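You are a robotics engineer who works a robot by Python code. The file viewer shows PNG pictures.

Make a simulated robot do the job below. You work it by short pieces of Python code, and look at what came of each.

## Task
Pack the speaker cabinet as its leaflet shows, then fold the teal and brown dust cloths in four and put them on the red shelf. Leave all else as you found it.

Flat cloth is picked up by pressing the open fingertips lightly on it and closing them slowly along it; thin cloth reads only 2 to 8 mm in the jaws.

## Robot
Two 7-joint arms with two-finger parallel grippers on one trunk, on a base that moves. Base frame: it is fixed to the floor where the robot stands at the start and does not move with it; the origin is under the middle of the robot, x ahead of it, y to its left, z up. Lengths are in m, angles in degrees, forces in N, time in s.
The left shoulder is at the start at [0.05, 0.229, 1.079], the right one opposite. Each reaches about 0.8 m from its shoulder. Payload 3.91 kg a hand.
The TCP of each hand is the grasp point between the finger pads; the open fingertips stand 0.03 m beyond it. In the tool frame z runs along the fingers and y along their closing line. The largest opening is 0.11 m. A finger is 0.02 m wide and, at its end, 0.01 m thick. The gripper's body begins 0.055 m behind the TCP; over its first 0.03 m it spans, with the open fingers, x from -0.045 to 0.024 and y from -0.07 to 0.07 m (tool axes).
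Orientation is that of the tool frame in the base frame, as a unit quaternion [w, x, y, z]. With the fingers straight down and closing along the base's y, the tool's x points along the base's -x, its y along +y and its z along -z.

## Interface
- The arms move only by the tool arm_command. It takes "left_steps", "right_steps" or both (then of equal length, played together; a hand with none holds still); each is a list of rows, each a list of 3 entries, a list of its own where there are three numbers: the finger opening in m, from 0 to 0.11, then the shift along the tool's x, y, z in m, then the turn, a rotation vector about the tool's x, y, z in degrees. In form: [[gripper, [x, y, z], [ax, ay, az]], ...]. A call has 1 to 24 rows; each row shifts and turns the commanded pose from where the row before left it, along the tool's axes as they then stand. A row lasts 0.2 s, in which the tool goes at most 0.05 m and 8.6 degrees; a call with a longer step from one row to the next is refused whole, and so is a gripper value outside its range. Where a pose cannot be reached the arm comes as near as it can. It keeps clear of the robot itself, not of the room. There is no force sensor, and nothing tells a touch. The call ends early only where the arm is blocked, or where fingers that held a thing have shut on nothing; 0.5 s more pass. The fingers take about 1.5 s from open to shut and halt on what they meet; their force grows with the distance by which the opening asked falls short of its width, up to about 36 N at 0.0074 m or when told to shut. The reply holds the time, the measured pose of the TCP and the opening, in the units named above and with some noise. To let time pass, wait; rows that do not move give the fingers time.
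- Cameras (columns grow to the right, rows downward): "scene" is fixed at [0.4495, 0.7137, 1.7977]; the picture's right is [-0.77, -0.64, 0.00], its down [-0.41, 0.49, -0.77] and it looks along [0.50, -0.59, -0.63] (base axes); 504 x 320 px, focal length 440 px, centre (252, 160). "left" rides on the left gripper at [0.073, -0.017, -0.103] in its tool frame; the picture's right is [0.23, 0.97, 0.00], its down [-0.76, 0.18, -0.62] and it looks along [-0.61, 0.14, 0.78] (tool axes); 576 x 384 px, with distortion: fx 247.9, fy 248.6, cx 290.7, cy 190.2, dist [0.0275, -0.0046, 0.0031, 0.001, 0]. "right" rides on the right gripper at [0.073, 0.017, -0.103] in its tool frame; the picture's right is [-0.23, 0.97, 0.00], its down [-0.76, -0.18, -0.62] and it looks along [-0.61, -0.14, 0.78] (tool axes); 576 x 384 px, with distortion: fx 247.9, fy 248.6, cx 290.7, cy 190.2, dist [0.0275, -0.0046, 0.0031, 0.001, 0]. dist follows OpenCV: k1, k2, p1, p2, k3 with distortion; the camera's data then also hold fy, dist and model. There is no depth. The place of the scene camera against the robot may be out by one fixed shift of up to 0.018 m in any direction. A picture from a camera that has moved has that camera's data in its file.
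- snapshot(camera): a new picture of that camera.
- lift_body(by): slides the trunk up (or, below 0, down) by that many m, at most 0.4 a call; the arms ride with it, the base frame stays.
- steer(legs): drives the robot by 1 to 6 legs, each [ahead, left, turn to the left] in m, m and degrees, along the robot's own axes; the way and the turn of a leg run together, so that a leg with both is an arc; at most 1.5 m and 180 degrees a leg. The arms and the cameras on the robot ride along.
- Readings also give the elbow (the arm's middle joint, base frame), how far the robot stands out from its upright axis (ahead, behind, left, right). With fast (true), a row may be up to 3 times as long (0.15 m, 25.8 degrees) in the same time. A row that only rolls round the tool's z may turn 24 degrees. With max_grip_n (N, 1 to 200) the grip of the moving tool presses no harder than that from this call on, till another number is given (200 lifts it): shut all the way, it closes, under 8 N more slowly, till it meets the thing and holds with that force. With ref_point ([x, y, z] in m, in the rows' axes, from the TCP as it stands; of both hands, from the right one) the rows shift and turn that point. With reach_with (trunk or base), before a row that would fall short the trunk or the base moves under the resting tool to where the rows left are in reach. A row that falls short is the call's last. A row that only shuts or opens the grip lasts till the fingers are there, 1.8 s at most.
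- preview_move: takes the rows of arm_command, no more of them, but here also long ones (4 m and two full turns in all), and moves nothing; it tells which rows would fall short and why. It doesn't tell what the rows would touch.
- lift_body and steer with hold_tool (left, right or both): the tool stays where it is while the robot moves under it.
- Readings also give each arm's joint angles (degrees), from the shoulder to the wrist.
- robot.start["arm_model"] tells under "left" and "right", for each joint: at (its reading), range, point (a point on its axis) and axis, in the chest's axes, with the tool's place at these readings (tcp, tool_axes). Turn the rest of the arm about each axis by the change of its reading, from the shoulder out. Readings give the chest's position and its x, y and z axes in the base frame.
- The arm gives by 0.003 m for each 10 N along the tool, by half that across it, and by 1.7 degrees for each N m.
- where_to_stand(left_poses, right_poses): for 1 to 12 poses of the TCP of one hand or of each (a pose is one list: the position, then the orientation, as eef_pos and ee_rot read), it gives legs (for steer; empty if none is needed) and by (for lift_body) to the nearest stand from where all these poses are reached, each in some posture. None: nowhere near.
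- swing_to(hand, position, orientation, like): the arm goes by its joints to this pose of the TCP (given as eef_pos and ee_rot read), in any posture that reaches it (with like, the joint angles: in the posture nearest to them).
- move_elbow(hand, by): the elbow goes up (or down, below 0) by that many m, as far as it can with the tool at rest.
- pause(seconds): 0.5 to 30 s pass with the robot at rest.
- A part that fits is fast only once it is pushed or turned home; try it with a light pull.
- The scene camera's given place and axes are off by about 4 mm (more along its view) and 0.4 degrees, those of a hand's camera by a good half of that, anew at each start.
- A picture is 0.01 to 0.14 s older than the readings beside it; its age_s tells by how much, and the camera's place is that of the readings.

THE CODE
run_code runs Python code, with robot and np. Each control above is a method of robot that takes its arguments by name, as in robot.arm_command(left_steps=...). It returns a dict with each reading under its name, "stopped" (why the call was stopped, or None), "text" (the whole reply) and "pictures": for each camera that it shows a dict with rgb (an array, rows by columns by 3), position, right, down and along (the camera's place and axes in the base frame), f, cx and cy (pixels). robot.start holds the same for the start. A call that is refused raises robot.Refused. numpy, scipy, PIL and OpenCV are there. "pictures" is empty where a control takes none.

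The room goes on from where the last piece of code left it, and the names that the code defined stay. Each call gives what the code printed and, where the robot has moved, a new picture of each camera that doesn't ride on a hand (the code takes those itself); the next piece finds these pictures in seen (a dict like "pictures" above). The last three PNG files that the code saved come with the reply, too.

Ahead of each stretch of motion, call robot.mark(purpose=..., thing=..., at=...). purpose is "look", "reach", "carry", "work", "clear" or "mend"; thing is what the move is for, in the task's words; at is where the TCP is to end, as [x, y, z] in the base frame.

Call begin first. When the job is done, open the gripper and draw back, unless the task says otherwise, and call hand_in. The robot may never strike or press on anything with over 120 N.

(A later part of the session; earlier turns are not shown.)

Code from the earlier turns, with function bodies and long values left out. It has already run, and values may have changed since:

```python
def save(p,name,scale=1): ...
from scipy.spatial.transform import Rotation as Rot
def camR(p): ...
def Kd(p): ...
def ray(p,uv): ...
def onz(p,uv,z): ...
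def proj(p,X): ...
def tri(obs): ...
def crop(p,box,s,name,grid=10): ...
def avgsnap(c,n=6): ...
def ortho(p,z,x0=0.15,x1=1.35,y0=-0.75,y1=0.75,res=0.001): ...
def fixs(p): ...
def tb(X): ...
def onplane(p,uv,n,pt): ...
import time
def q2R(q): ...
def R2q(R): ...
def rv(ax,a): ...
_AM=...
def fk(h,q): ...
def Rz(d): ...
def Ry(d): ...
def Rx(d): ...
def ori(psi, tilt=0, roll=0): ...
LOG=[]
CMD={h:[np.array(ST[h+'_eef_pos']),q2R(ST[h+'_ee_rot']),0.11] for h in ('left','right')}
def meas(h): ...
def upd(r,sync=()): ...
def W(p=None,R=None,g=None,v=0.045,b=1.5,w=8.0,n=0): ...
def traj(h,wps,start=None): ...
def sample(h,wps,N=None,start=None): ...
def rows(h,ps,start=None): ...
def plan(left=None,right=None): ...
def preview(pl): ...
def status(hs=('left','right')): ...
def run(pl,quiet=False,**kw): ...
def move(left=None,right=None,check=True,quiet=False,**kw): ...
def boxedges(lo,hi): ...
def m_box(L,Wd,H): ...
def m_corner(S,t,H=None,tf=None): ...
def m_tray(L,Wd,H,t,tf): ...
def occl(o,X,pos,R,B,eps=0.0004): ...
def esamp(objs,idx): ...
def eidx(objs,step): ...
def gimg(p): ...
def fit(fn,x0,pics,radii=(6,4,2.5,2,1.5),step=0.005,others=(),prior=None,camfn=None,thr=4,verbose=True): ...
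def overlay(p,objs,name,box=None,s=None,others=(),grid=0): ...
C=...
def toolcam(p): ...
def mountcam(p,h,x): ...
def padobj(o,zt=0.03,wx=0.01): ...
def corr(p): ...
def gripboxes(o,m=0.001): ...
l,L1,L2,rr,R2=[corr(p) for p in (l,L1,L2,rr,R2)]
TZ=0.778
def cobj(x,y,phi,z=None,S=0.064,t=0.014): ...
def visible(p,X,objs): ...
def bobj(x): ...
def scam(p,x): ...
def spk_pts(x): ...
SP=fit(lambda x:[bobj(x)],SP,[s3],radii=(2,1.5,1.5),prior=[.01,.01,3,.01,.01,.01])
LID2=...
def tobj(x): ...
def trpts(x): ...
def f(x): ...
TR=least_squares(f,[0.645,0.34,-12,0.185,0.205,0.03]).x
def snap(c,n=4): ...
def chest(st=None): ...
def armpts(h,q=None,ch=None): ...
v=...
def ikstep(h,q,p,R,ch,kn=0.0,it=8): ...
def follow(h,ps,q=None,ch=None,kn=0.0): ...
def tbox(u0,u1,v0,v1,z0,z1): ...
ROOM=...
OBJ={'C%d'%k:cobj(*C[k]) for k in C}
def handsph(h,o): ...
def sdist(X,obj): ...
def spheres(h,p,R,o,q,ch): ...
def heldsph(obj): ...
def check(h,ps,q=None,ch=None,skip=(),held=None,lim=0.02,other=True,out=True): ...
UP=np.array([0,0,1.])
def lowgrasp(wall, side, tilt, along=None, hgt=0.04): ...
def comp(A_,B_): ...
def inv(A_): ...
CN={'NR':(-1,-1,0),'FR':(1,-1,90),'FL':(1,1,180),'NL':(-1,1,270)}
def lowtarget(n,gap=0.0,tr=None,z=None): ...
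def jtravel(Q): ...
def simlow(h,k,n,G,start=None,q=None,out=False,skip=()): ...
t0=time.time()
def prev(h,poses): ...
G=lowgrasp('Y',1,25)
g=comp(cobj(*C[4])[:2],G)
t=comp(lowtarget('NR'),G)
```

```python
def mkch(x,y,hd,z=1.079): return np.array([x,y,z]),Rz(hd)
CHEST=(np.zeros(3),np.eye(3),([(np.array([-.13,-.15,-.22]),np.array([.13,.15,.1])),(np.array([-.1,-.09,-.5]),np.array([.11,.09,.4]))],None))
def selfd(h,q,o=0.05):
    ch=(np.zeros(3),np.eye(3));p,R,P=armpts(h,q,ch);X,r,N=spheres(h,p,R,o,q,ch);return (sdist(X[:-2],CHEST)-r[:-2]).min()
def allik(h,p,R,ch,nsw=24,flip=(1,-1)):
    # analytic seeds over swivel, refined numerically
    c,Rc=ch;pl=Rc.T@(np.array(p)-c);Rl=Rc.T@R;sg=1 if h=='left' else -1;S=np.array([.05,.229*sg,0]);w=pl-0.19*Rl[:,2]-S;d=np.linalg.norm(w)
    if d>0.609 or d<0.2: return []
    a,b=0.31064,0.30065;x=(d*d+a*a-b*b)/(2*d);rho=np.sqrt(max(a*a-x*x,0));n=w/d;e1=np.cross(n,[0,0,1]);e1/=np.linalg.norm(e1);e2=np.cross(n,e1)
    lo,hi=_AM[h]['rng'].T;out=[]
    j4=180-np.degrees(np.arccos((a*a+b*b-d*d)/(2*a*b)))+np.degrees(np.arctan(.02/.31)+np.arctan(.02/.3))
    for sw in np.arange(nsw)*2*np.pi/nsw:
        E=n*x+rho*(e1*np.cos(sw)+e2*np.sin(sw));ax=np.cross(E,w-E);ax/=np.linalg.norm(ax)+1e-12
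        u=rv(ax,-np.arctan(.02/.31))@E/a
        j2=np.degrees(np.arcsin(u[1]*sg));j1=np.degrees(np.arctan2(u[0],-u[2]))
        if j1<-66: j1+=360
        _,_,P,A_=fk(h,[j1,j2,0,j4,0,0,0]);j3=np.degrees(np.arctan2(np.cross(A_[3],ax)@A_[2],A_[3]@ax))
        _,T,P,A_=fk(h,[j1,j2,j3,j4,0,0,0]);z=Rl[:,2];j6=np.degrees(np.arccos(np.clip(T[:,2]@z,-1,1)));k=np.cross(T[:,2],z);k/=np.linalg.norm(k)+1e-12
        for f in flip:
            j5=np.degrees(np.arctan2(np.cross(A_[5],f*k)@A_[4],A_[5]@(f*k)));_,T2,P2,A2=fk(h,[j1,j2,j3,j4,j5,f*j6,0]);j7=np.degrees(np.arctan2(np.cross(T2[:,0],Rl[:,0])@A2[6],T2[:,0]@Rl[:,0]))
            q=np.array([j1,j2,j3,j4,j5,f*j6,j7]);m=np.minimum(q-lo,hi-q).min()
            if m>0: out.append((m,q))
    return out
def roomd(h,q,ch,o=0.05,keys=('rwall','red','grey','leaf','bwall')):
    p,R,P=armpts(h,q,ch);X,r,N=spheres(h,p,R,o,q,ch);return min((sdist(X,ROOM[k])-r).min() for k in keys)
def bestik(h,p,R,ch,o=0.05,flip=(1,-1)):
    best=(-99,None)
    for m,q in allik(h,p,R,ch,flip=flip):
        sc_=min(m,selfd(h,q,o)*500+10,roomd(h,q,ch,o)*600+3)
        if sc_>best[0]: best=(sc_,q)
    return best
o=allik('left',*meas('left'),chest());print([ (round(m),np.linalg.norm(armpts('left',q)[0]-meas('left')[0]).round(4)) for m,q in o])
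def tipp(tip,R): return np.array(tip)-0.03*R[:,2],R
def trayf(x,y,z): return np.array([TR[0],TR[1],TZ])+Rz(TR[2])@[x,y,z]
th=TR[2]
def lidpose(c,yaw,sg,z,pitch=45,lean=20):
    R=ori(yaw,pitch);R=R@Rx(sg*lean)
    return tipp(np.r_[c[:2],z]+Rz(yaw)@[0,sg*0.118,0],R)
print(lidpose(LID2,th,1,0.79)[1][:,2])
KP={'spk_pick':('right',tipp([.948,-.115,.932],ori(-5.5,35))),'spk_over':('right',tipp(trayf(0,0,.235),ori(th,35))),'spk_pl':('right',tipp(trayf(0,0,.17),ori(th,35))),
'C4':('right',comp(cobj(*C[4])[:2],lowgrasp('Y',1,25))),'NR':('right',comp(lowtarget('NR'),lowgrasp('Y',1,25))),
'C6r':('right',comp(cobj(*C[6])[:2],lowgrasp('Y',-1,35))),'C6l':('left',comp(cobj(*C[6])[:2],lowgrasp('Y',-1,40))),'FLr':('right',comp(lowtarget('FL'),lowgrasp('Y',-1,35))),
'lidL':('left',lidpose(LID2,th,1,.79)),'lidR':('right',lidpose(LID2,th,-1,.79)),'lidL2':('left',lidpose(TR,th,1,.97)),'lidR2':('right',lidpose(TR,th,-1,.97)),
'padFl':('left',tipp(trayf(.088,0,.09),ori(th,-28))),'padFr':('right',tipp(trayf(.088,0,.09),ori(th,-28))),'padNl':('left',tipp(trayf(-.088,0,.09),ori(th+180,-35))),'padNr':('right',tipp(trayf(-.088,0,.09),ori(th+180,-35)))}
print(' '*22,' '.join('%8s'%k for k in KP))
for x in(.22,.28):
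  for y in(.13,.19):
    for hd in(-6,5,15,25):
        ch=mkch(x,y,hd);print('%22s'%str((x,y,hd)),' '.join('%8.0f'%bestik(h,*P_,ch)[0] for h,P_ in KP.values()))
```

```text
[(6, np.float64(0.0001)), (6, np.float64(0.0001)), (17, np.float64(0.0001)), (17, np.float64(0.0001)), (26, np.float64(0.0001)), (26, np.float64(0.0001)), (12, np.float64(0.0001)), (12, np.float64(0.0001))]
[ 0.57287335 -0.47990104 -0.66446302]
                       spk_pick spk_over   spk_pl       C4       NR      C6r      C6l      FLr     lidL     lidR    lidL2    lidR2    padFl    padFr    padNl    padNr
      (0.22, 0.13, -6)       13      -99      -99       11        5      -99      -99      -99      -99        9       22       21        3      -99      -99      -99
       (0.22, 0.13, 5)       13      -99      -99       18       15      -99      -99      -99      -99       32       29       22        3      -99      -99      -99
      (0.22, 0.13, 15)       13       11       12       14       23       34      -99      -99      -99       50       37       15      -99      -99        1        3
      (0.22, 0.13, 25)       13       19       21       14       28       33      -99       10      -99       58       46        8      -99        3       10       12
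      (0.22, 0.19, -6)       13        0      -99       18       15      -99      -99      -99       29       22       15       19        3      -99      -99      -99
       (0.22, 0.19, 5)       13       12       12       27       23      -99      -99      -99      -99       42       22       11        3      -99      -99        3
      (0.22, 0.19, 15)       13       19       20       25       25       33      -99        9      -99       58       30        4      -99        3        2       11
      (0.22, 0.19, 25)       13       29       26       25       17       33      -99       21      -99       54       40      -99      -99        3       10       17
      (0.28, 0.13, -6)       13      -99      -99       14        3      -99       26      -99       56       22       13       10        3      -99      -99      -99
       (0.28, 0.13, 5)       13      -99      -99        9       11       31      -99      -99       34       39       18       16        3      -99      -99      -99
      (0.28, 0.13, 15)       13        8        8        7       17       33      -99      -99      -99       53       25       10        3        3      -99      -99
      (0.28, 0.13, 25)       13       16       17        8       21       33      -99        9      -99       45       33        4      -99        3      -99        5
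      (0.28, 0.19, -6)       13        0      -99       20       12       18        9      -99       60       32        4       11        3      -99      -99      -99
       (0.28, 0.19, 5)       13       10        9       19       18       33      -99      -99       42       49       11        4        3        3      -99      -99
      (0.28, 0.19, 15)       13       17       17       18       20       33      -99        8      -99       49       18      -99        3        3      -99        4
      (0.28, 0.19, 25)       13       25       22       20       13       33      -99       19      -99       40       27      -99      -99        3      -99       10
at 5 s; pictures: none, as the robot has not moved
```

```python
def upgrasp(wall,t=58,top=False,q=0.041,pmax=0.0115):
    dd=0 if wall=='X' else 90;R=ori(dd,t) if not top else ori(dd+180,-t)
    p=pmax-0.01*np.cos(np.radians(t));tip=np.array([p,0.032,q]) if wall=='X' else np.array([0.032,p,q])
    return tip-0.03*R[:,2],R
def uptarget(n,wall,sp,gap=0.0):
    # sp: x,y,yaw,L,W,ztop ; returns corner-frame pose with the gripped wall on top
    sx,sy,a=CN[n];Rb=Rz(sp[2]+a);pos=np.array([sp[0],sp[1],sp[5]+0.014])+Rz(sp[2])@[sx*(sp[3]/2+0.014+gap),sy*(sp[4]/2+0.014+gap),0]
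    return pos,Rb@(Ry(90) if wall=='X' else Rx(-90))
SPT=[TR[0],TR[1],TR[2],SP[3],SP[4],TZ+0.017+SP[5]]
for st_ in((.27,.18,15),(.27,.18,0),(.23,.18,10)):
    ch=mkch(*st_);print('stand',st_)
    for h in('left','right'):
        for wall in'XY':
            for top in(False,True):
                G=upgrasp(wall,58,top)
                print('  ',h,wall,'top' if top else 'und','pick',{k:round(v) for k in C if (v:=bestik(h,*comp(cobj(*C[k])[:2],G),ch,0.08)[0])>0},'place',{n:round(v) for n in CN if (v:=bestik(h,*comp(uptarget(n,wall,SPT),G),ch,0.08)[0])>0})
```

```text
stand (0.27, 0.18, 15)
   left X und pick {7: 30} place {'NR': 23, 'FR': 44, 'FL': 24, 'NL': 25}
   left X top pick {7: 30} place {'NR': 23, 'FR': 44, 'FL': 24, 'NL': 25}
   left Y und pick {7: 8, 8: 34} place {'NR': 27, 'FR': 23, 'FL': 24, 'NL': 15}
   left Y top pick {7: 8, 8: 34} place {'NR': 27, 'FR': 23, 'FL': 24, 'NL': 15}
   right X und pick {2: 21, 3: 15, 4: 19} place {'NR': 37, 'FR': 10, 'FL': 12, 'NL': 34}
   right X top pick {2: 21, 3: 15, 4: 19} place {'NR': 37, 'FR': 10, 'FL': 12, 'NL': 34}
   right Y und pick {1: 32, 2: 9, 3: 13, 4: 12} place {'NR': 9, 'FR': 27, 'FL': 42, 'NL': 17}
   right Y top pick {1: 32, 2: 9, 3: 13, 4: 12} place {'NR': 9, 'FR': 27, 'FL': 42, 'NL': 17}
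stand (0.27, 0.18, 0)
   left X und pick {7: 34} place {'NR': 23, 'FR': 39, 'FL': 11, 'NL': 13}
   left X top pick {7: 34} place {'NR': 23, 'FR': 39, 'FL': 11, 'NL': 13}
   left Y und pick {3: 9, 7: 0, 8: 23} place {'NR': 13, 'FR': 11, 'FL': 17, 'NL': 17}
   left Y top pick {3: 9, 7: 0, 8: 23} place {'NR': 13, 'FR': 11, 'FL': 17, 'NL': 17}
   right X und pick {2: 30, 4: 10} place {'NR': 23, 'NL': 18}
   right X top pick {2: 30, 4: 10} place {'NR': 23, 'NL': 18}
   right Y und pick {1: 28, 2: 8, 3: 13, 4: 7} place {'FR': 17, 'FL': 22}
   right Y top pick {1: 28, 2: 8, 3: 13, 4: 7} place {'FR': 17, 'FL': 22}
stand (0.23, 0.18, 10)
   left X und pick {7: 27} place {'NR': 21, 'FR': 42, 'FL': 29, 'NL': 21}
   left X top pick {7: 27} place {'NR': 21, 'FR': 42, 'FL': 29, 'NL': 21}
   left Y und pick {7: 11, 8: 38} place {'NR': 31, 'FR': 27, 'FL': 21, 'NL': 13}
   left Y top pick {7: 11, 8: 35} place {'NR': 31, 'FR': 27, 'FL': 21, 'NL': 13}
   right X und pick {1: 0, 2: 26, 4: 17} place {'NR': 32, 'FR': 3, 'FL': 6, 'NL': 30}
   right X top pick {1: 0, 2: 26, 4: 17} place {'NR': 32, 'FR': 3, 'FL': 6, 'NL': 30}
   right Y und pick {1: 27, 2: 9, 3: 15, 4: 9} place {'NR': 4, 'FR': 28, 'FL': 34, 'NL': 4}
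   right Y top pick {1: 27, 2: 9, 3: 15, 4: 9} place {'NR': 4, 'FR': 28, 'FL': 34, 'NL': 4}
at 5 s; pictures: none, as the robot has not moved
```

```python
def rebase(ch_new):
    c0,R0_=chest();out={}
    for h in CMD:
        p,R,g=CMD[h];out[h]=[ch_new[0]+ch_new[1]@R0_.T@(p-c0),ch_new[1]@R0_.T@R,g]
    return out
CH=mkch(.27,.18,15);RB=rebase(CH);print({h:RB[h][0].round(3) for h in RB})
def score(h,Q,E,ch):
    lo,hi=_AM[h]['rng'].T
    return (E.max(),np.minimum(Q-lo,hi-Q).min(),min(selfd(h,q) for q in Q[::2]),min(roomd(h,q,ch) for q in Q))
def lowpaths(h,k,n,G,st,first=False):
    g=comp(cobj(*C[k])[:2],G);t=comp(lowtarget(n),G)
    pre=g[0]-0.06*g[1][:,2]+0.02*UP
    if first: st=[pre,g[1],0.04];p1=sample(h,[W(g[0])],start=st)
    else: p1=sample(h,[W(st[0]-0.06*st[1][:,2]+0.02*UP if st[0][2]<0.9 else st[0]),W(pre,g[1],0.04),W(g[0])],start=st)
    p2=sample(h,[W(g[0]+0.08*UP-(0.05*np.array([1,0,0]) if k==6 else 0),g=0.014),W(t[0]+0.085*UP,t[1]),W(t[0])],start=p1[-1])
    return p1+p2,(pre,g[1])
res=[]
for k in(1,3,4,5,6):
  for n in CN:
    for wall in'XY':
      for side in(1,-1):
        for tilt in(0,25,-25) if k!=6 else (35,-35):
            G=lowgrasp(wall,side,tilt);ps,pre=lowpaths('right',k,n,G,None,True)
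            sols=[q for m,q in allik('right',*pre,CH,12,flip=(1,)) if m>8 and roomd('right',q,CH)>0.015]
            if not sols or bestik('right',*ps[-1][:2],CH,flip=(1,))[0]<8: continue
            q=min(sols,key=lambda q:abs(q[2]+60));Q,E=follow('right',ps,q,CH);e,m,sd,rd=score('right',Q,E,CH)
            if e<0.002 and rd>0.012 and m>4: print(k,n,wall,side,tilt,'m %.0f self %.3f room %.3f trav %.0f N %d'%(m,sd,rd,jtravel(Q),len(Q)),q.round(0),Q[-1].round(0))
```

```text
{'left': array([0.634, 0.443, 1.1  ]), 'right': array([0.719, 0.017, 1.009])}
1 NR Y 1 -25 m 12 self 0.121 room 0.077 trav 262 N 14 [ 125.   40. -129.  119.  -61.   88. -154.] [ 113.   14. -127.  107.  -44.   51.  -90.]
1 NR Y -1 25 m 12 self 0.119 room 0.078 trav 262 N 14 [ 125.   40. -129.  119.  -61.   88.   26.] [ 113.   13. -128.  107.  -43.   51.   89.]
1 FR X 1 25 m 8 self 0.128 room 0.053 trav 229 N 12 [ 99.  83. -97. 131. -63.  86. 100.] [ 88.  26. -98.  90. -66.  81.  88.]
1 FR X -1 -25 m 8 self 0.118 room 0.053 trav 229 N 12 [ 99.  83. -97. 131. -63.  86. -80.] [ 88.  26. -98.  90. -66.  81. -92.]
1 FR Y -1 25 m 12 self 0.097 room 0.083 trav 247 N 12 [ 125.   40. -129.  119.  -61.   88.   26.] [ 102.   -2. -121.   70.  -65.   91.    1.]
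1 FL Y -1 25 m 5 self 0.073 room 0.087 trav 382 N 20 [ 125.   40. -129.  119.  -61.   88.   26.] [  99.  -18. -115.   64.  -94.   78.  -68.]
5 FL Y 1 -25 m 8 self 0.082 room 0.017 trav 176 N 14 [  91.   34.  -90.   97. -111.  103.  117.] [  87.  -15.  -98.   64. -113.   90.  109.]
5 FL Y -1 25 m 8 self 0.082 room 0.034 trav 176 N 14 [  91.   34.  -90.   97. -111.  103.  -63.] [  87.  -15.  -98.   64. -113.   90.  -71.]
5 NL X 1 -25 m 8 self 0.072 room 0.014 trav 363 N 21 [  49.   55.  -33.  107. -108.   90.    3.] [ 71. -14. -71.  54. -94.  96. -86.]
5 NL Y 1 -25 m 14 self 0.109 room 0.017 trav 254 N 21 [  91.   34.  -90.   97. -111.  103.  117.] [  84.    3.  -96.  103. -114.   67.   43.]
5 NL Y -1 25 m 14 self 0.109 room 0.035 trav 255 N 21 [  91.   34.  -90.   97. -111.  103.  -63.] [  85.    3.  -96.  103. -113.   66. -137.]
at 5 s; pictures: none, as the robot has not moved
```

```python
def scan(h,ks,ns,CH,tilts=None):
  for k in ks:
    for wall in'XY':
      for side in(1,-1):
        for tilt in (tilts or ((0,25,-25) if k!=6 else (30,40,-30,-40))):
            G=lowgrasp(wall,side,tilt);g=comp(cobj(*C[k])[:2],G);v0,q=bestik(h,*g,CH)
            if v0<6: continue
            ok={}
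            for n in ns:
                ps,pre=lowpaths(h,k,n,G,None,True);v1=bestik(h,*ps[-1][:2],CH)[0]
                if v1<5: continue
                best=None
                for m,q in allik(h,*pre,CH,24):
                    if m<5 or q[5]<0 or roomd(h,q,CH)<0.01: continue
                    Q,E=follow(h,ps,q,CH);e,mm,sd,rd=score(h,Q,E,CH)
                    if e<0.002 and rd>0.01 and (best is None or mm>best[0]): best=(round(mm),round(rd,3),round(jtravel(Q)),q.round(0).tolist())
                ok[n]=best or round(v1)
            print(h,k,wall,side,tilt,round(v0),ok)
t0=time.time();scan('right',(3,4,6),CN,CH);print(time.time()-t0)
```

```text
right 3 X 1 0 28 {'NR': (1, np.float64(0.038), 462, [9.0, 82.0, 5.0, 108.0, -94.0, 106.0, -78.0]), 'FR': (1, np.float64(0.036), 536, [9.0, 82.0, 5.0, 108.0, -94.0, 106.0, -78.0]), 'FL': (2, np.float64(0.033), 504, [9.0, 82.0, 5.0, 108.0, -94.0, 106.0, -78.0]), 'NL': (2, np.float64(0.038), 504, [9.0, 82.0, 5.0, 108.0, -94.0, 106.0, -78.0])}
right 3 X 1 25 18 {'NR': 14, 'FR': (2, np.float64(0.033), 433, [100.0, 83.0, -98.0, 124.0, -109.0, 105.0, -58.0])}
right 3 X 1 -25 28 {'NR': (1, np.float64(0.033), 483, [10.0, 81.0, 3.0, 86.0, -74.0, 105.0, -95.0]), 'FR': 28, 'FL': (15, np.float64(0.034), 481, [10.0, 81.0, 3.0, 86.0, -74.0, 105.0, -95.0]), 'NL': (5, np.float64(0.034), 494, [10.0, 81.0, 3.0, 86.0, -74.0, 105.0, -95.0])}
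right 3 X -1 0 28 {'NR': (1, np.float64(0.038), 462, [9.0, 82.0, 5.0, 108.0, -94.0, 106.0, 102.0]), 'FR': 39, 'FL': 19, 'NL': (2, np.float64(0.038), 504, [9.0, 82.0, 5.0, 108.0, -94.0, 106.0, 102.0])}
right 3 X -1 25 28 {'NR': (1, np.float64(0.033), 483, [10.0, 81.0, 3.0, 86.0, -74.0, 105.0, 85.0]), 'FR': 28, 'FL': (1, np.float64(0.034), 524, [10.0, 81.0, 3.0, 86.0, -74.0, 105.0, 85.0]), 'NL': (5, np.float64(0.034), 494, [10.0, 81.0, 3.0, 86.0, -74.0, 105.0, 85.0])}
right 3 X -1 -25 18 {'NR': 14, 'FR': 39}
right 3 Y 1 0 17 {'NR': 27, 'FR': 39, 'FL': 11, 'NL': 12}
right 3 Y 1 25 17 {'NR': (8, np.float64(0.039), 330, [129.0, 70.0, -136.0, 98.0, -72.0, 104.0, 16.0]), 'FR': 34}
right 3 Y 1 -25 14 {'NR': (6, np.float64(0.074), 578, [-22.0, 48.0, 55.0, 135.0, -108.0, 108.0, 3.0]), 'FR': (1, np.float64(0.073), 915, [-22.0, 48.0, 55.0, 135.0, -108.0, 108.0, 3.0]), 'FL': (3, np.float64(0.081), 675, [-22.0, 48.0, 55.0, 135.0, -108.0, 108.0, 3.0]), 'NL': 26}
right 3 Y -1 0 17 {'NR': 27, 'FR': 39, 'FL': 11, 'NL': 12}
right 3 Y -1 25 14 {'NR': 37, 'FR': 22, 'FL': 8, 'NL': 26}
right 3 Y -1 -25 17 {'NR': 22, 'FR': (6, np.float64(0.032), 466, [129.0, 70.0, -136.0, 98.0, -72.0, 104.0, -164.0])}
right 4 X 1 0 13 {'NR': 29, 'FR': 39, 'FL': 19, 'NL': 8}
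right 4 X 1 25 15 {'NR': 14, 'FR': 39}
right 4 X -1 0 17 {'NR': 29, 'FR': 39, 'FL': 19, 'NL': 8}
right 4 X -1 -25 15 {'NR': 14, 'FR': 39}
right 4 Y 1 0 10 {'NR': 27, 'FR': 39, 'FL': 11, 'NL': 12}
right 4 Y 1 25 17 {'NR': 22, 'FR': 34}
right 4 Y -1 -25 17 {'NR': 22, 'FR': 34}
right 6 Y 1 -30 27 {'NR': 39, 'FR': 17, 'FL': 7, 'NL': 28}
right 6 Y 1 -40 37 {'NR': 38, 'FR': 8, 'FL': 6, 'NL': 32}
right 6 Y -1 30 27 {'NR': 39, 'FR': 17, 'FL': 7, 'NL': 28}
right 6 Y -1 40 37 {'NR': 38, 'FR': 8, 'FL': 6, 'NL': 32}
12.930710554122925
at 5 s; pictures: none, as the robot has not moved
```

```python
GL=lowgrasp('Y',-1,0);GR=lowgrasp('Y',1,25)
gl=comp(cobj(*C[7])[:2],GL);gr=comp(cobj(*C[4])[:2],GR)
pl=plan(left=[W(gl[0]+0.055*UP,gl[1],0.042)],right=[W(gr[0]-0.04*gr[1][:,2]+0.025*UP,gr[1],0.042)])
for h,g in(('left',gl),('right',gr)):
    check(h,pl[h]+sample(h,[W(g[0])],start=pl[h][-1]))
print(preview(pl))
```

```text
left n 17 ikerr 0.0000 margin [ 25.  58.   9.  29.  75.  28. 110.] qend [ 127.   81. -138.  112.  -89.   77.  -61.] {('C7', 'finger'): (0.014, 16)}
  right n 17 ikerr 0.0000 margin [ 38.   2. 131.  18.  79.  51.  31.] qend [-28. 136. -12. 121. -85.  55. -26.] {('C4', 'finger'): (0.009, 16)}
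every row is in reach
at 5 s; pictures: scene
```

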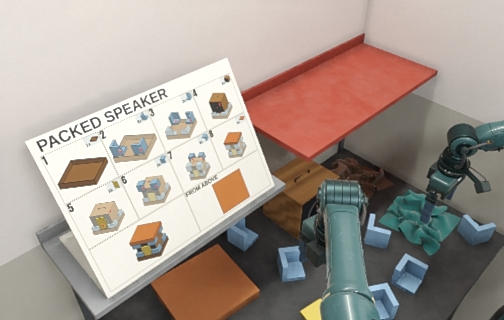

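```python
robot.mark(purpose='reach',thing='first two foam corners',at=gl[0].round(3).tolist())
run(pl)
L3=snap('left');R3=snap('right')
x=fit(lambda x:[cobj(*x)],C[7]+[TZ],[L3],radii=(8,6,4,2.5,2),step=0.003,prior=[1,1,100,.05]);print(x.round(4),np.round(C[7],4));c7=x
y=fit(lambda x:[cobj(*x)],C[4]+[TZ],[R3],radii=(8,6,4,2.5,2),step=0.003,prior=[1,1,100,.05]);print(y.round(4),np.round(C[4],4));c4=y
overlay(L3,[cobj(*x),tobj(TR),cobj(*C[8])],'a.png',(0,0,576,300),2);overlay(R3,[cobj(*y)],'b.png',(0,0,576,300),2)
```

```text
left p [0.6426 0.5001 0.9028] err mm [ 0.5  0.7 -0.2] deg [ 0.   0.2 -0.3] open 0.0423 q [124.9, 83.3, -124.8, 112.0, -86.4, 88.5, -62.0] elb [0.382, 0.65, 1.1002]
  right p [ 0.4838 -0.3522  0.9067] err mm [ 0.3 -0.2  0.3] deg [0.1 0.1 0.1] open 0.042 q [-16.1, 130.4, -7.0, 122.4, -80.5, 71.0, -30.5] elb [0.299, -0.349, 1.265]
  t 9.0 base [0.2254, 0.128, -6.2] chest [0.2253, 0.1285, 1.079] out [0.43, 0.3, 0.6, 0.54]
  fit [(204, 0.29)]
[  0.6378   0.5428 -96.0735   0.7739] [  0.6388   0.5398 -95.2495]
  fit [(162, 0.39)]
[   0.4824   -0.3358 -121.4033    0.78  ] [   0.486    -0.3344 -121.4194]
at 9 s; pictures: scene, a.png, b.png
```

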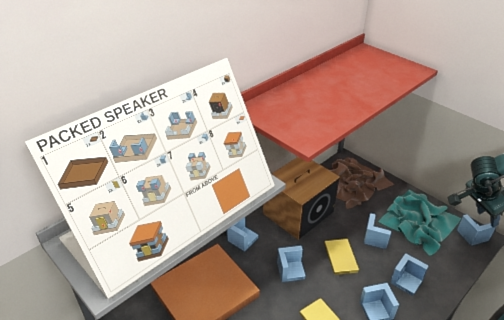

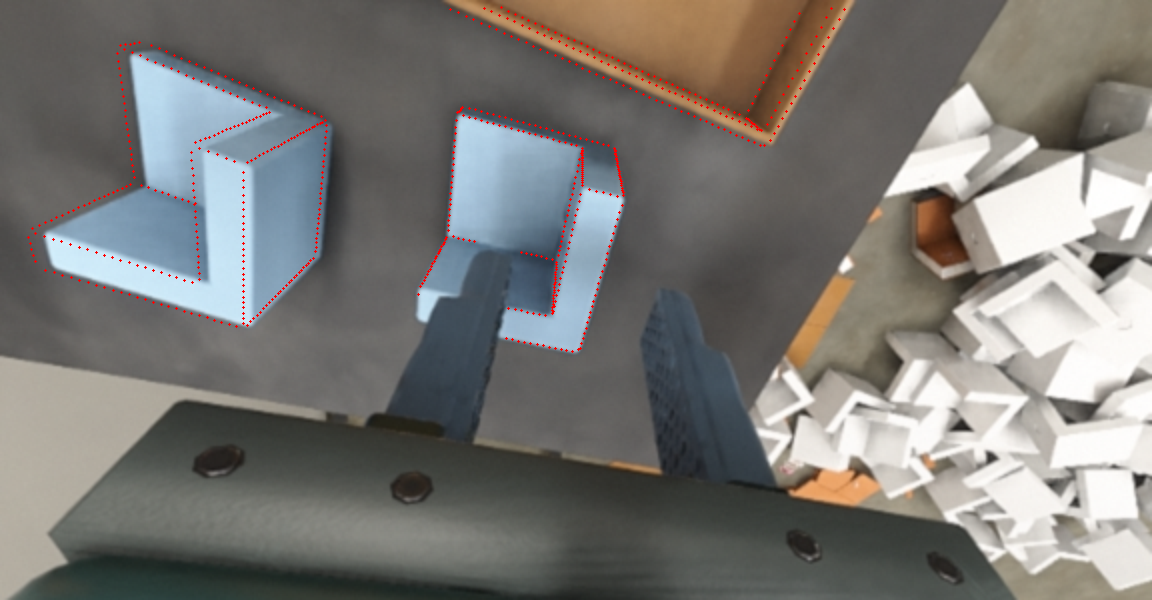

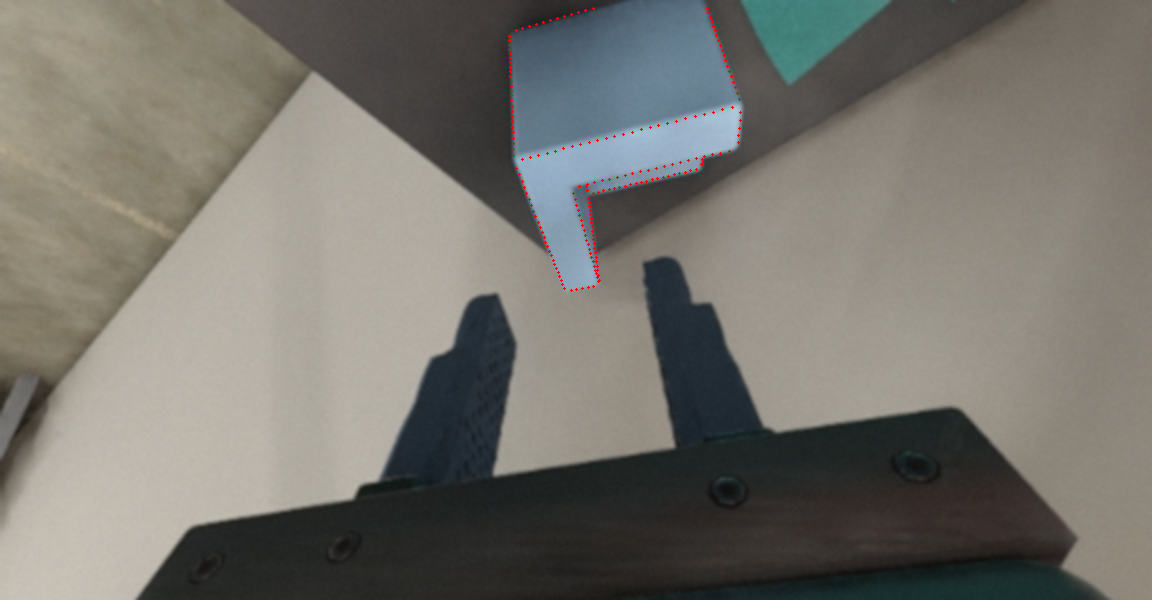

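```python
for uv in[(156,36),(88,118),(26,194)]: X=onz(R3,uv,0);print(X.round(3),tb(X).round(3))
NP=dict(mg=25,gain=6,kn=0.002,pw=2)
def ikstep(h,q,p,R,ch,kn=None,it=8):
    c,Rc=ch;p=Rc.T@(p-c);R=Rc.T@R;m=_AM[h];lo,hi=m['rng'].T;q=np.array(q,float)
    for i in range(it):
        t,T,P,A=fk(h,q);e=np.r_[p-t,0.2*Rot.from_matrix(R@T.T).as_rotvec()]
        if i>0 and np.linalg.norm(e)<2e-4: break
        J=np.vstack([np.cross(A,t-P).T,0.2*A.T]);w=np.ones(7)
        for _ in range(2):
            Jw=J*w;Ji=Jw.T@np.linalg.inv(Jw@Jw.T+1e-4*np.eye(6));dq=Ji@e
            if i==0:
                mg=NP['mg'];g=np.maximum(lo+mg-q,0)/mg-np.maximum(q-(hi-mg),0)/mg
                g=np.sign(g)*np.abs(g)**NP['pw']*np.radians(NP['gain'])-NP['kn']*np.radians(q-(lo+hi)/2);dq=dq+(np.eye(7)-Ji@Jw)@(g*w)
            dq=np.degrees(dq*w);dq*=min(1,15/(np.abs(dq).max()+1e-9));bad=(q+dq<lo+1)|(q+dq>hi-1)
            if not bad.any(): break
            w[bad]=0.02
        q=np.clip(q+dq,lo+1,hi-1)
    t,T,P,A=fk(h,q);return q,np.linalg.norm(np.r_[p-t,0.2*Rot.from_matrix(R@T.T).as_rotvec()])
def simerr(): return [np.abs(follow(h,ps,q0[h],chest(st))[0][-1]-st[h+'_joint angles']).max().round(1) for q0,pl_,st in LOG for h,ps in pl_.items()]
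for mg in(20,25,35):
  for gain in(6,20,50):
    for pw in(1,2):
      for kn in(0,0.01):
        NP.update(mg=mg,gain=gain,pw=pw,kn=kn);e=simerr()
        if max(e)<5: print(NP,e)
gr=comp(cobj(*c4)[:2],GR)
for m,q in allik('right',*gr,chest(),36): print(round(m),q.round(0),tb(armpts('right',q)[2][3]).round(3))
```

```text
[-0.133 -0.399  0.   ] [-0.544 -0.02   0.   ]
[-0.76  -0.329  0.   ] [-1.175 -0.015  0.   ]
[-1.881 -0.214 -0.   ] [-2.302 -0.018 -0.   ]
{'mg': 20, 'gain': 20, 'kn': 0, 'pw': 1} [np.float64(1.0), np.float64(4.2), np.float64(3.2)]
{'mg': 20, 'gain': 50, 'kn': 0, 'pw': 1} [np.float64(1.0), np.float64(2.9), np.float64(3.6)]
9 [  -1.   85.   -8.  122. -113.  106.  -34.] [-0.175  0.005  1.048]
9 [  -1.   85.   -8.  122.   67. -106.  146.] [-0.175  0.005  1.048]
1 [  -4.   76.    1.  122. -119.  114.  -38.] [-0.18   0.013  1.004]
1 [  -4.   76.    1.  122.   61. -114.  142.] [-0.18   0.013  1.004]
1 [  33.  -11.   44.  122.  118.  114. -143.] [-0.014  0.357  0.829]
1 [  33.  -11.   44.  122.  -62. -114.   37.] [-0.014  0.357  0.829]
7 [  40.  -16.   51.  122.  112.  106. -147.] [0.009 0.386 0.854]
7 [  40.  -16.   51.  122.  -68. -106.   33.] [0.009 0.386 0.854]
2 [  47.  -21.   59.  122.  107.   97. -150.] [0.03  0.41  0.885]
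2 [ 47. -21.  59. 122. -73. -97.  30.] [0.03  0.41  0.885]
3 [ 111.  -20.  123.  122.   70.   36. -149.] [0.088 0.405 1.174]
3 [ 111.  -20.  123.  122. -110.  -36.   31.] [0.088 0.405 1.174]
8 [ 118.  -15.  130.  122.   60.   28. -142.] [0.08 0.38 1.21]
8 [ 118.  -15.  130.  122. -120.  -28.   38.] [0.08 0.38 1.21]
10 [ 124.   -9.  137.  122.   43.   21. -128.] [0.069 0.35  1.241]
10 [ 124.   -9.  137.  122. -137.  -21.   52.] [0.069 0.35  1.241]
4 [ 130.   -3.  143.  122.   16.   17. -104.] [0.055 0.316 1.266]
at 9 s; pictures: none, as the robot has not moved
```

```python
NP.update(mg=20,gain=35,pw=1,kn=0.0)
ROOM['rwall']=tbox(-2,.7,-.3,-.013,0,2.5)
gl=comp(cobj(*c7)[:2],GL);gr=comp(cobj(*c4)[:2],GR)
pl=plan(left=[W(gl[0],gl[1],v=0.025)],right=[W(gr[0],gr[1],v=0.025)])
for h in pl:
    Q,E,_=check(h,pl[h]);print([tb(armpts(h,q)[2][3]).round(3) for q in Q])
```

```text
left n 3 ikerr 0.0000 margin [ 47.  64.  18.  32.  73.  30. 110.] qend [ 118.   83. -129.  112.  -91.   79.  -62.] {('C7', 'finger'): (0.0121, 2)}
[array([-0.142,  1.078,  1.097]), array([-0.141,  1.078,  1.095]), array([-0.138,  1.077,  1.093])]
  right n 3 ikerr 0.0000 margin [ 42.  20. 138.  21.  73.  44. 144.] qend [-24. 124.  -9. 122. -91.  67. -26.] {('rwall', 'elbow'): (0.0083, 2), ('C4', 'finger'): (0.0117, 2), ('rwall', 'fore'): (0.0367, 2)}
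[array([-0.118,  0.064,  1.248]), array([-0.113,  0.06 ,  1.239]), array([-0.107,  0.055,  1.228])]
at 9 s; pictures: none, as the robot has not moved
```

```python
robot.mark(purpose='reach',thing='foam corner by the wall',at=gr[0].round(3).tolist())
r=robot.steer(legs=[[0.025,0.05,0]],hold_tool='both');print(r['stopped']);upd(r);status();upd(r,('left','right'))
L3=snap('left');R3=snap('right')
c7=fit(lambda x:[cobj(*x)],c7,[L3],radii=(8,6,4,2.5,2),step=0.003,prior=[1,1,100,.05]);print(c7.round(4))
c4=fit(lambda x:[cobj(*x)],c4,[R3],radii=(8,6,4,2.5,2),step=0.003,prior=[1,1,100,.05]);print(c4.round(4))
gl=comp(cobj(*c7)[:2],GL);gr=comp(cobj(*c4)[:2],GR)
pl=plan(left=[W(gl[0],gl[1],v=0.025)],right=[W(gr[0],gr[1],v=0.025)])
for h in pl:
    Q,E,_=check(h,pl[h]);print([tb(armpts(h,q)[2][3]).round(3) for q in Q])
```

```text
None
  left p [0.6419 0.4986 0.9028] err mm [-0.2 -0.8 -0.2] deg [ 0.  -0.  -0.3] open 0.0423 q [123.7, 82.7, -123.1, 122.3, -86.3, 88.2, -51.1] elb [0.4142, 0.6951, 1.101]
  right p [ 0.4844 -0.3534  0.9064] err mm [ 0.9 -1.4 -0. ] deg [0.1 0.1 0.3] open 0.042 q [-5.4, 128.3, -21.2, 121.2, -84.0, 68.8, -38.6] elb [0.29, -0.308, 1.263]
  t 10.8 base [0.2583, 0.1734, -6.2] chest [0.255, 0.1745, 1.0794] out [0.41, 0.3, 0.6, 0.55]
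  fit [(204, 0.31)]
[  0.6377   0.5427 -95.9981   0.7738]
  fit [(159, 0.33)]
[   0.4825   -0.3369 -121.4522    0.7811]
  left n 3 ikerr 0.0000 margin [ 48.  64.  19.  22.  71.  30. 121.] qend [ 117.   82. -128.  122.  -93.   79.  -51.] {('C7', 'finger'): (0.0121, 2)}
[array([-0.114,  1.126,  1.098]), array([-0.113,  1.126,  1.096]), array([-0.111,  1.126,  1.094])]
  right n 3 ikerr 0.0000 margin [ 55.  21. 122.  23.  70.  47. 135.] qend [-11. 122. -25. 120. -94.  64. -34.] {('C4', 'finger'): (0.0122, 2)}
[array([-0.13 ,  0.107,  1.251]), array([-0.125,  0.101,  1.242]), array([-0.12 ,  0.096,  1.231])]
at 11 s; pictures: scene
```

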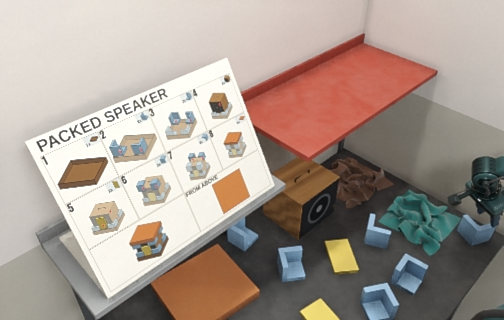

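```python
def grip(pl,**g):
    for h in pl: p,R,g0=pl[h][-1];pl[h].append((p,R,g.get(h,g0)))
    return pl
def hold(h): return [tuple(CMD[h])]
run(grip(pl,left=0,right=0),max_grip_n=20)
def pose6(P,x): return P[0]+x[:3],Rot.from_rotvec(np.radians(x[3:6])).as_matrix()@P[1]
MCOR=m_corner(0.064,0.014)
def fit6(P,model,pics,prior=(.005,)*3+(3,)*3,radii=(6,4,2.5,2),step=0.003,others=(),verbose=True):
    x=fit(lambda x:[pose6(P,x)+(model,)],np.zeros(6),pics,radii=radii,step=step,prior=prior,others=others,verbose=verbose)
    if verbose: print('   d',(x[:3]*1e3).round(1),x[3:].round(1))
    return pose6(P,x)
L4=snap('left');R4=snap('right');HELD={}
for h,p,c,nm in(('left',L4,c7,'a.png'),('right',R4,c4,'b.png')):
    P=fit6(cobj(*c)[:2],MCOR,[p]);HELD[h]=comp(inv(p['tool']),P);print(h,HELD[h][0].round(4),HELD[h][1].round(3));overlay(p,[P+(MCOR,)],nm)
```

```text
left p [0.6403 0.5025 0.8435] err mm [-0.2  0.3 -0.3] deg [-0.1  0.2 -0.2] open 0.014 q [115.6, 82.6, -126.6, 121.7, -93.0, 78.9, -51.6] elb [0.417, 0.6949, 1.0921]
  right p [ 0.4706 -0.3686  0.8489] err mm [-0.5  0.3  0.6] deg [-0.2 -0.1 -0.1] open 0.014 q [-11.3, 122.7, -24.9, 120.0, -93.7, 63.4, -33.6] elb [0.301, -0.3268, 1.2327]
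  t 13.7 base [0.2584, 0.1735, -6.2] chest [0.2551, 0.1748, 1.0794] out [0.41, 0.3, 0.6, 0.56]
  fit [(156, 0.55)]
   d [-1.5  0.2 -0.3] [0.2 0.5 0.9]
left [-0.04    0.0086  0.0693] [[ 1.    -0.015  0.004]
 [-0.015 -1.    -0.006]
 [ 0.004  0.006 -1.   ]]
  fit [(115, 0.33)]
   d [-1.3  1.  -0.7] [ 1.4 -0.1 -0.4]
right [ 0.059  -0.0085  0.0475] [[-0.897  0.003 -0.442]
 [-0.003  1.     0.013]
 [ 0.442  0.013 -0.897]]
at 14 s; pictures: scene, a.png, b.png
```

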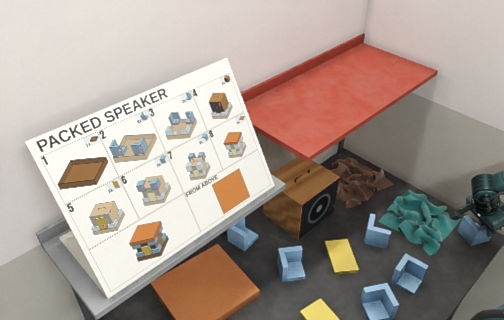

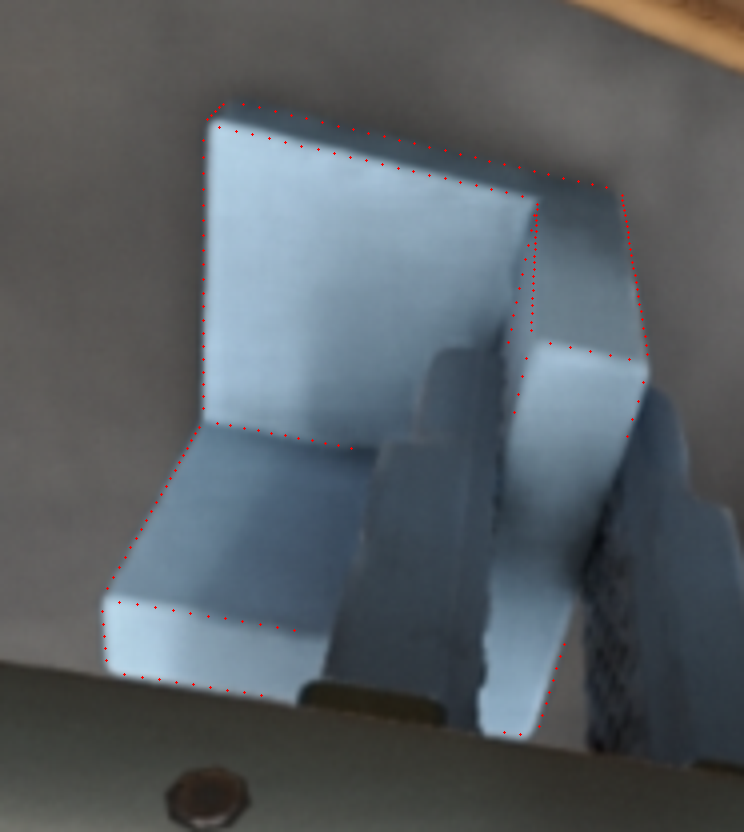

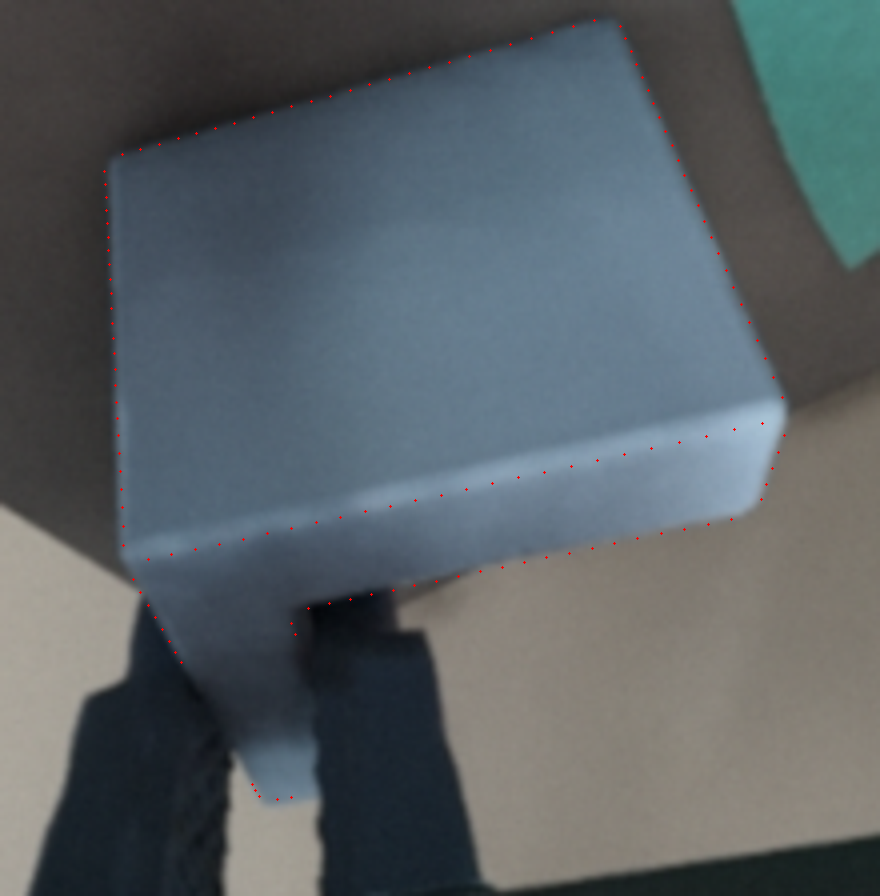

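```python
for h,p,p3,c in(('left',L4,L3,c7),('right',R4,R3,c4)):
    P=comp(p['tool'],HELD[h])
    for ps in([p],[p3]):
        PP=P if ps[0] is p else cobj(*c)[:2]
        x=fit(lambda x:[pose6(PP,x)+(m_corner(0.064,x[6],0.064+x[7],x[8]),)],[0]*6+[.0145,0,.0145],ps,radii=(4,3,2.5,2),step=0.002,prior=[.005]*3+[3]*3+[.003]*3);print(h,(x[:3]*1e3).round(1),x[3:6].round(1),(x[6:]*1e3).round(2))
x=fit(lambda x:[cobj(x[0],x[1],x[2],x[3],0.064,x[4])],C[8]+[TZ,.0145],[L3],radii=(8,5,3,2),step=0.002);print(x.round(4))
```

```text
fit [(228, 0.34)]
left [ 1.   1.1 -3.4] [ 0.5 -0.7 -0.4] [13.58  2.69 13.7 ]
  fit [(311, 0.2)]
left [ 0.2  0.5 -0.7] [ 0.5 -0.3 -0.1] [14.4   1.19 13.41]
  fit [(176, 0.2)]
right [-0.2 -0.6 -1. ] [-0.6  0.1  0.2] [12.94  1.13 14.5 ]
  fit [(257, 0.15)]
right [-0.1 -0.5 -0.7] [-1.2  0.4 -0.3] [14.38 -0.33 13.34]
  fit [(365, 0.24)]
[ 7.659000e-01  5.484000e-01 -1.053178e+02  7.723000e-01  1.420000e-02]
at 14 s; pictures: none, as the robot has not moved
```

```python
OBJ.pop('C7');OBJ.pop('C4')
tl=comp(lowtarget('NL',0.003),inv(HELD['left']))
pl=plan(left=[W(CMD['left'][0]+0.06*UP,v=0.035),W(tl[0]+0.045*UP,tl[1],v=0.035)],right=[W(CMD['right'][0]+[0.01,0.02,0.05],v=0.035),W([0.53,-0.29,0.96],v=0.035)])
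for h in pl: check(h,pl[h],held=HELD[h]+(MCOR,))
print(preview(pl))
robot.mark(purpose='carry',thing='lower front left foam corner',at=tl[0].round(3).tolist())
run(pl)
L5=snap('left')
def trobj(x,dims=None):
    d=TR[3:6] if dims is None else dims
    return (np.array([x[0],x[1],x[3]]),Rz(x[2]),m_tray(d[0],d[1],d[2],TW,0.003))
TW=0.004
hp=comp(L5['tool'],HELD['left']);hp=fit6(hp,MCOR,[L5],radii=(4,2.5,2))
overlay(L5,[trobj(list(TR[:3])+[0.774]),hp+(MCOR,)],'a.png',(0,0,576,280),2)
crop(L5,(200,0,480,200),5,'b.png')
```

```text
left n 5 ikerr 0.0000 margin [ 48.  64.  23.   5.  74.  27. 120.] qend [ 121.   76. -121.  139.  -87.   83.  -37.] {('tray', 'held'): (0.0197, 4)}
  right n 5 ikerr 0.0000 margin [ 54.  17. 124.  22.  75.  34. 136.] qend [-12. 130.   1. 120. -74.  81. -33.] {}
every row is in reach
  left p [0.5821 0.4161 0.8961] err mm [-0.7  0.3  0.6] deg [-0.1  0.1  0. ] open 0.014 q [119.4, 76.3, -119.8, 138.6, -86.4, 83.7, -37.1] elb [0.4441, 0.684, 1.1148]
  right p [ 0.53   -0.2887  0.9602] err mm [0.  1.3 0.2] deg [-0.2  0.1  0. ] open 0.014 q [-12.4, 132.9, -0.3, 120.5, -73.0, 78.8, -33.0] elb [0.3209, -0.2908, 1.2811]
  t 15.2 base [0.2584, 0.1735, -6.2] chest [0.255, 0.1746, 1.0792] out [0.41, 0.3, 0.59, 0.53]
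  fit [(160, 0.4)]
   d [ 0.3  0.1 -1. ] [-0.1  0.  -0.2]
at 15 s; pictures: scene, a.png, b.png
```

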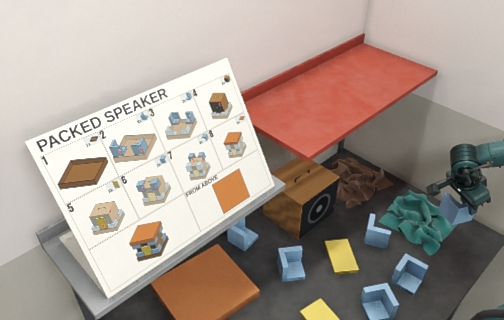

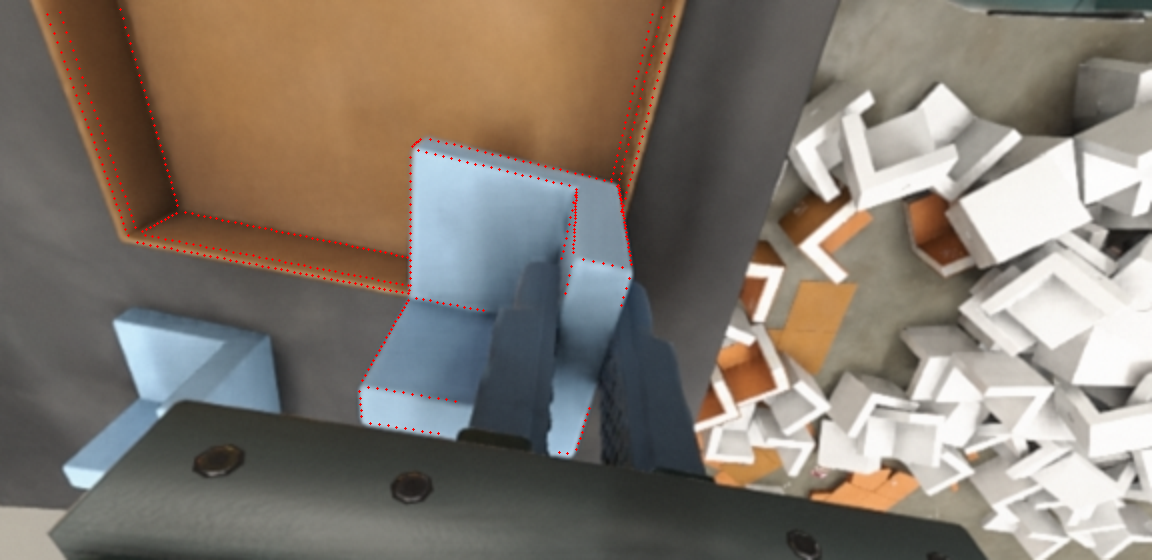

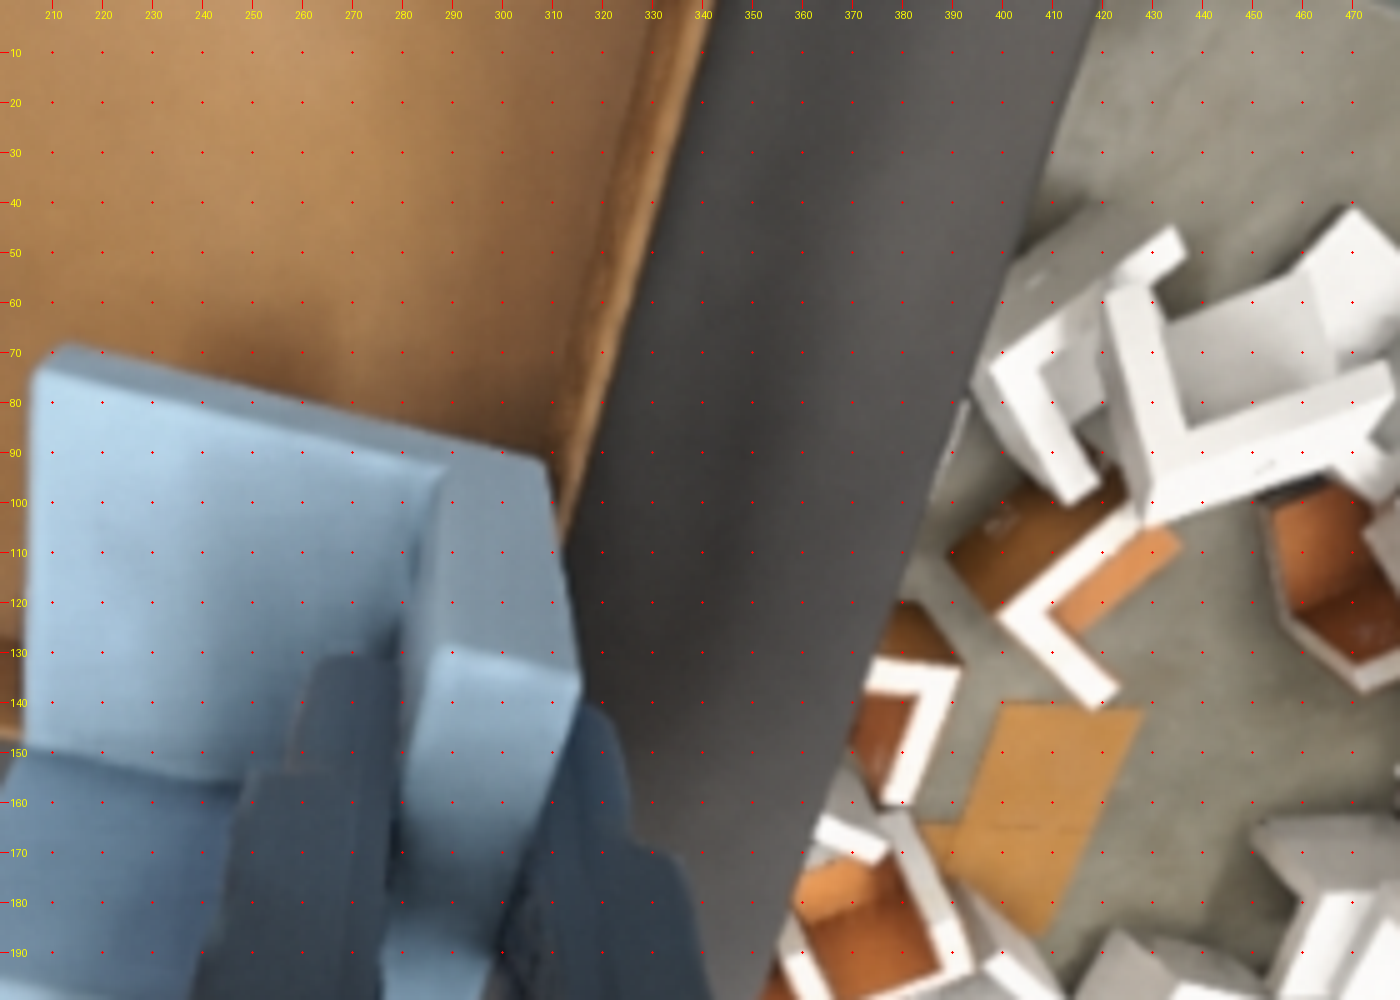

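```python
HELD['left']=comp(inv(L5['tool']),hp)
def trfull(x,z): return (np.array([x[0],x[1],z]),Rz(x[2]),m_tray(x[3],x[4],x[5],x[6],x[7]))
x0=list(TR[:6])+[.004,.003]
x=fit(lambda x:[trfull(x,0.7738)],x0,[L5],radii=(3,2,1.5,1.5),step=0.003,prior=[.005,.005,2,.005,.002,.003,.001,.001],others=[hp+(MCOR,)],thr=2);print(x.round(4))
x3=fit(lambda x:[trfull(x,0.7738)],x0,[L5,L3],radii=(3,2,1.5,1.5),step=0.003,prior=[.005,.005,2,.005,.002,.003,.001,.001],others=[hp+(MCOR,)],thr=2);print(x3.round(4))
x2=fit(lambda x:[trfull(x,0.778)],x0,[L2],radii=(2,1.5,1.5),step=0.003,prior=[.005,.005,2,.005,.005,.001,.0003,.0003],thr=2);print(x2.round(4))
overlay(L5,[trfull(x,0.7738)],'a.png',(0,0,360,170),4,others=[hp+(MCOR,)])
```

```text
fit [(219, 0.28)]
[ 6.49000e-01  3.40700e-01 -1.28485e+01  1.90300e-01  2.12000e-01
  2.88000e-02  4.90000e-03  3.00000e-03]
  fit [(210, 0.17), (43, 0.16)]
[ 6.4690e-01  3.3910e-01 -1.2884e+01  1.8530e-01  2.1180e-01  3.3700e-02
  2.9000e-03  2.8000e-03]
  fit [(754, 0.22)]
[ 6.4890e-01  3.3980e-01 -1.2648e+01  1.9050e-01  2.1070e-01  3.1400e-02
  3.8000e-03  2.7000e-03]
at 15 s; pictures: a.png
```

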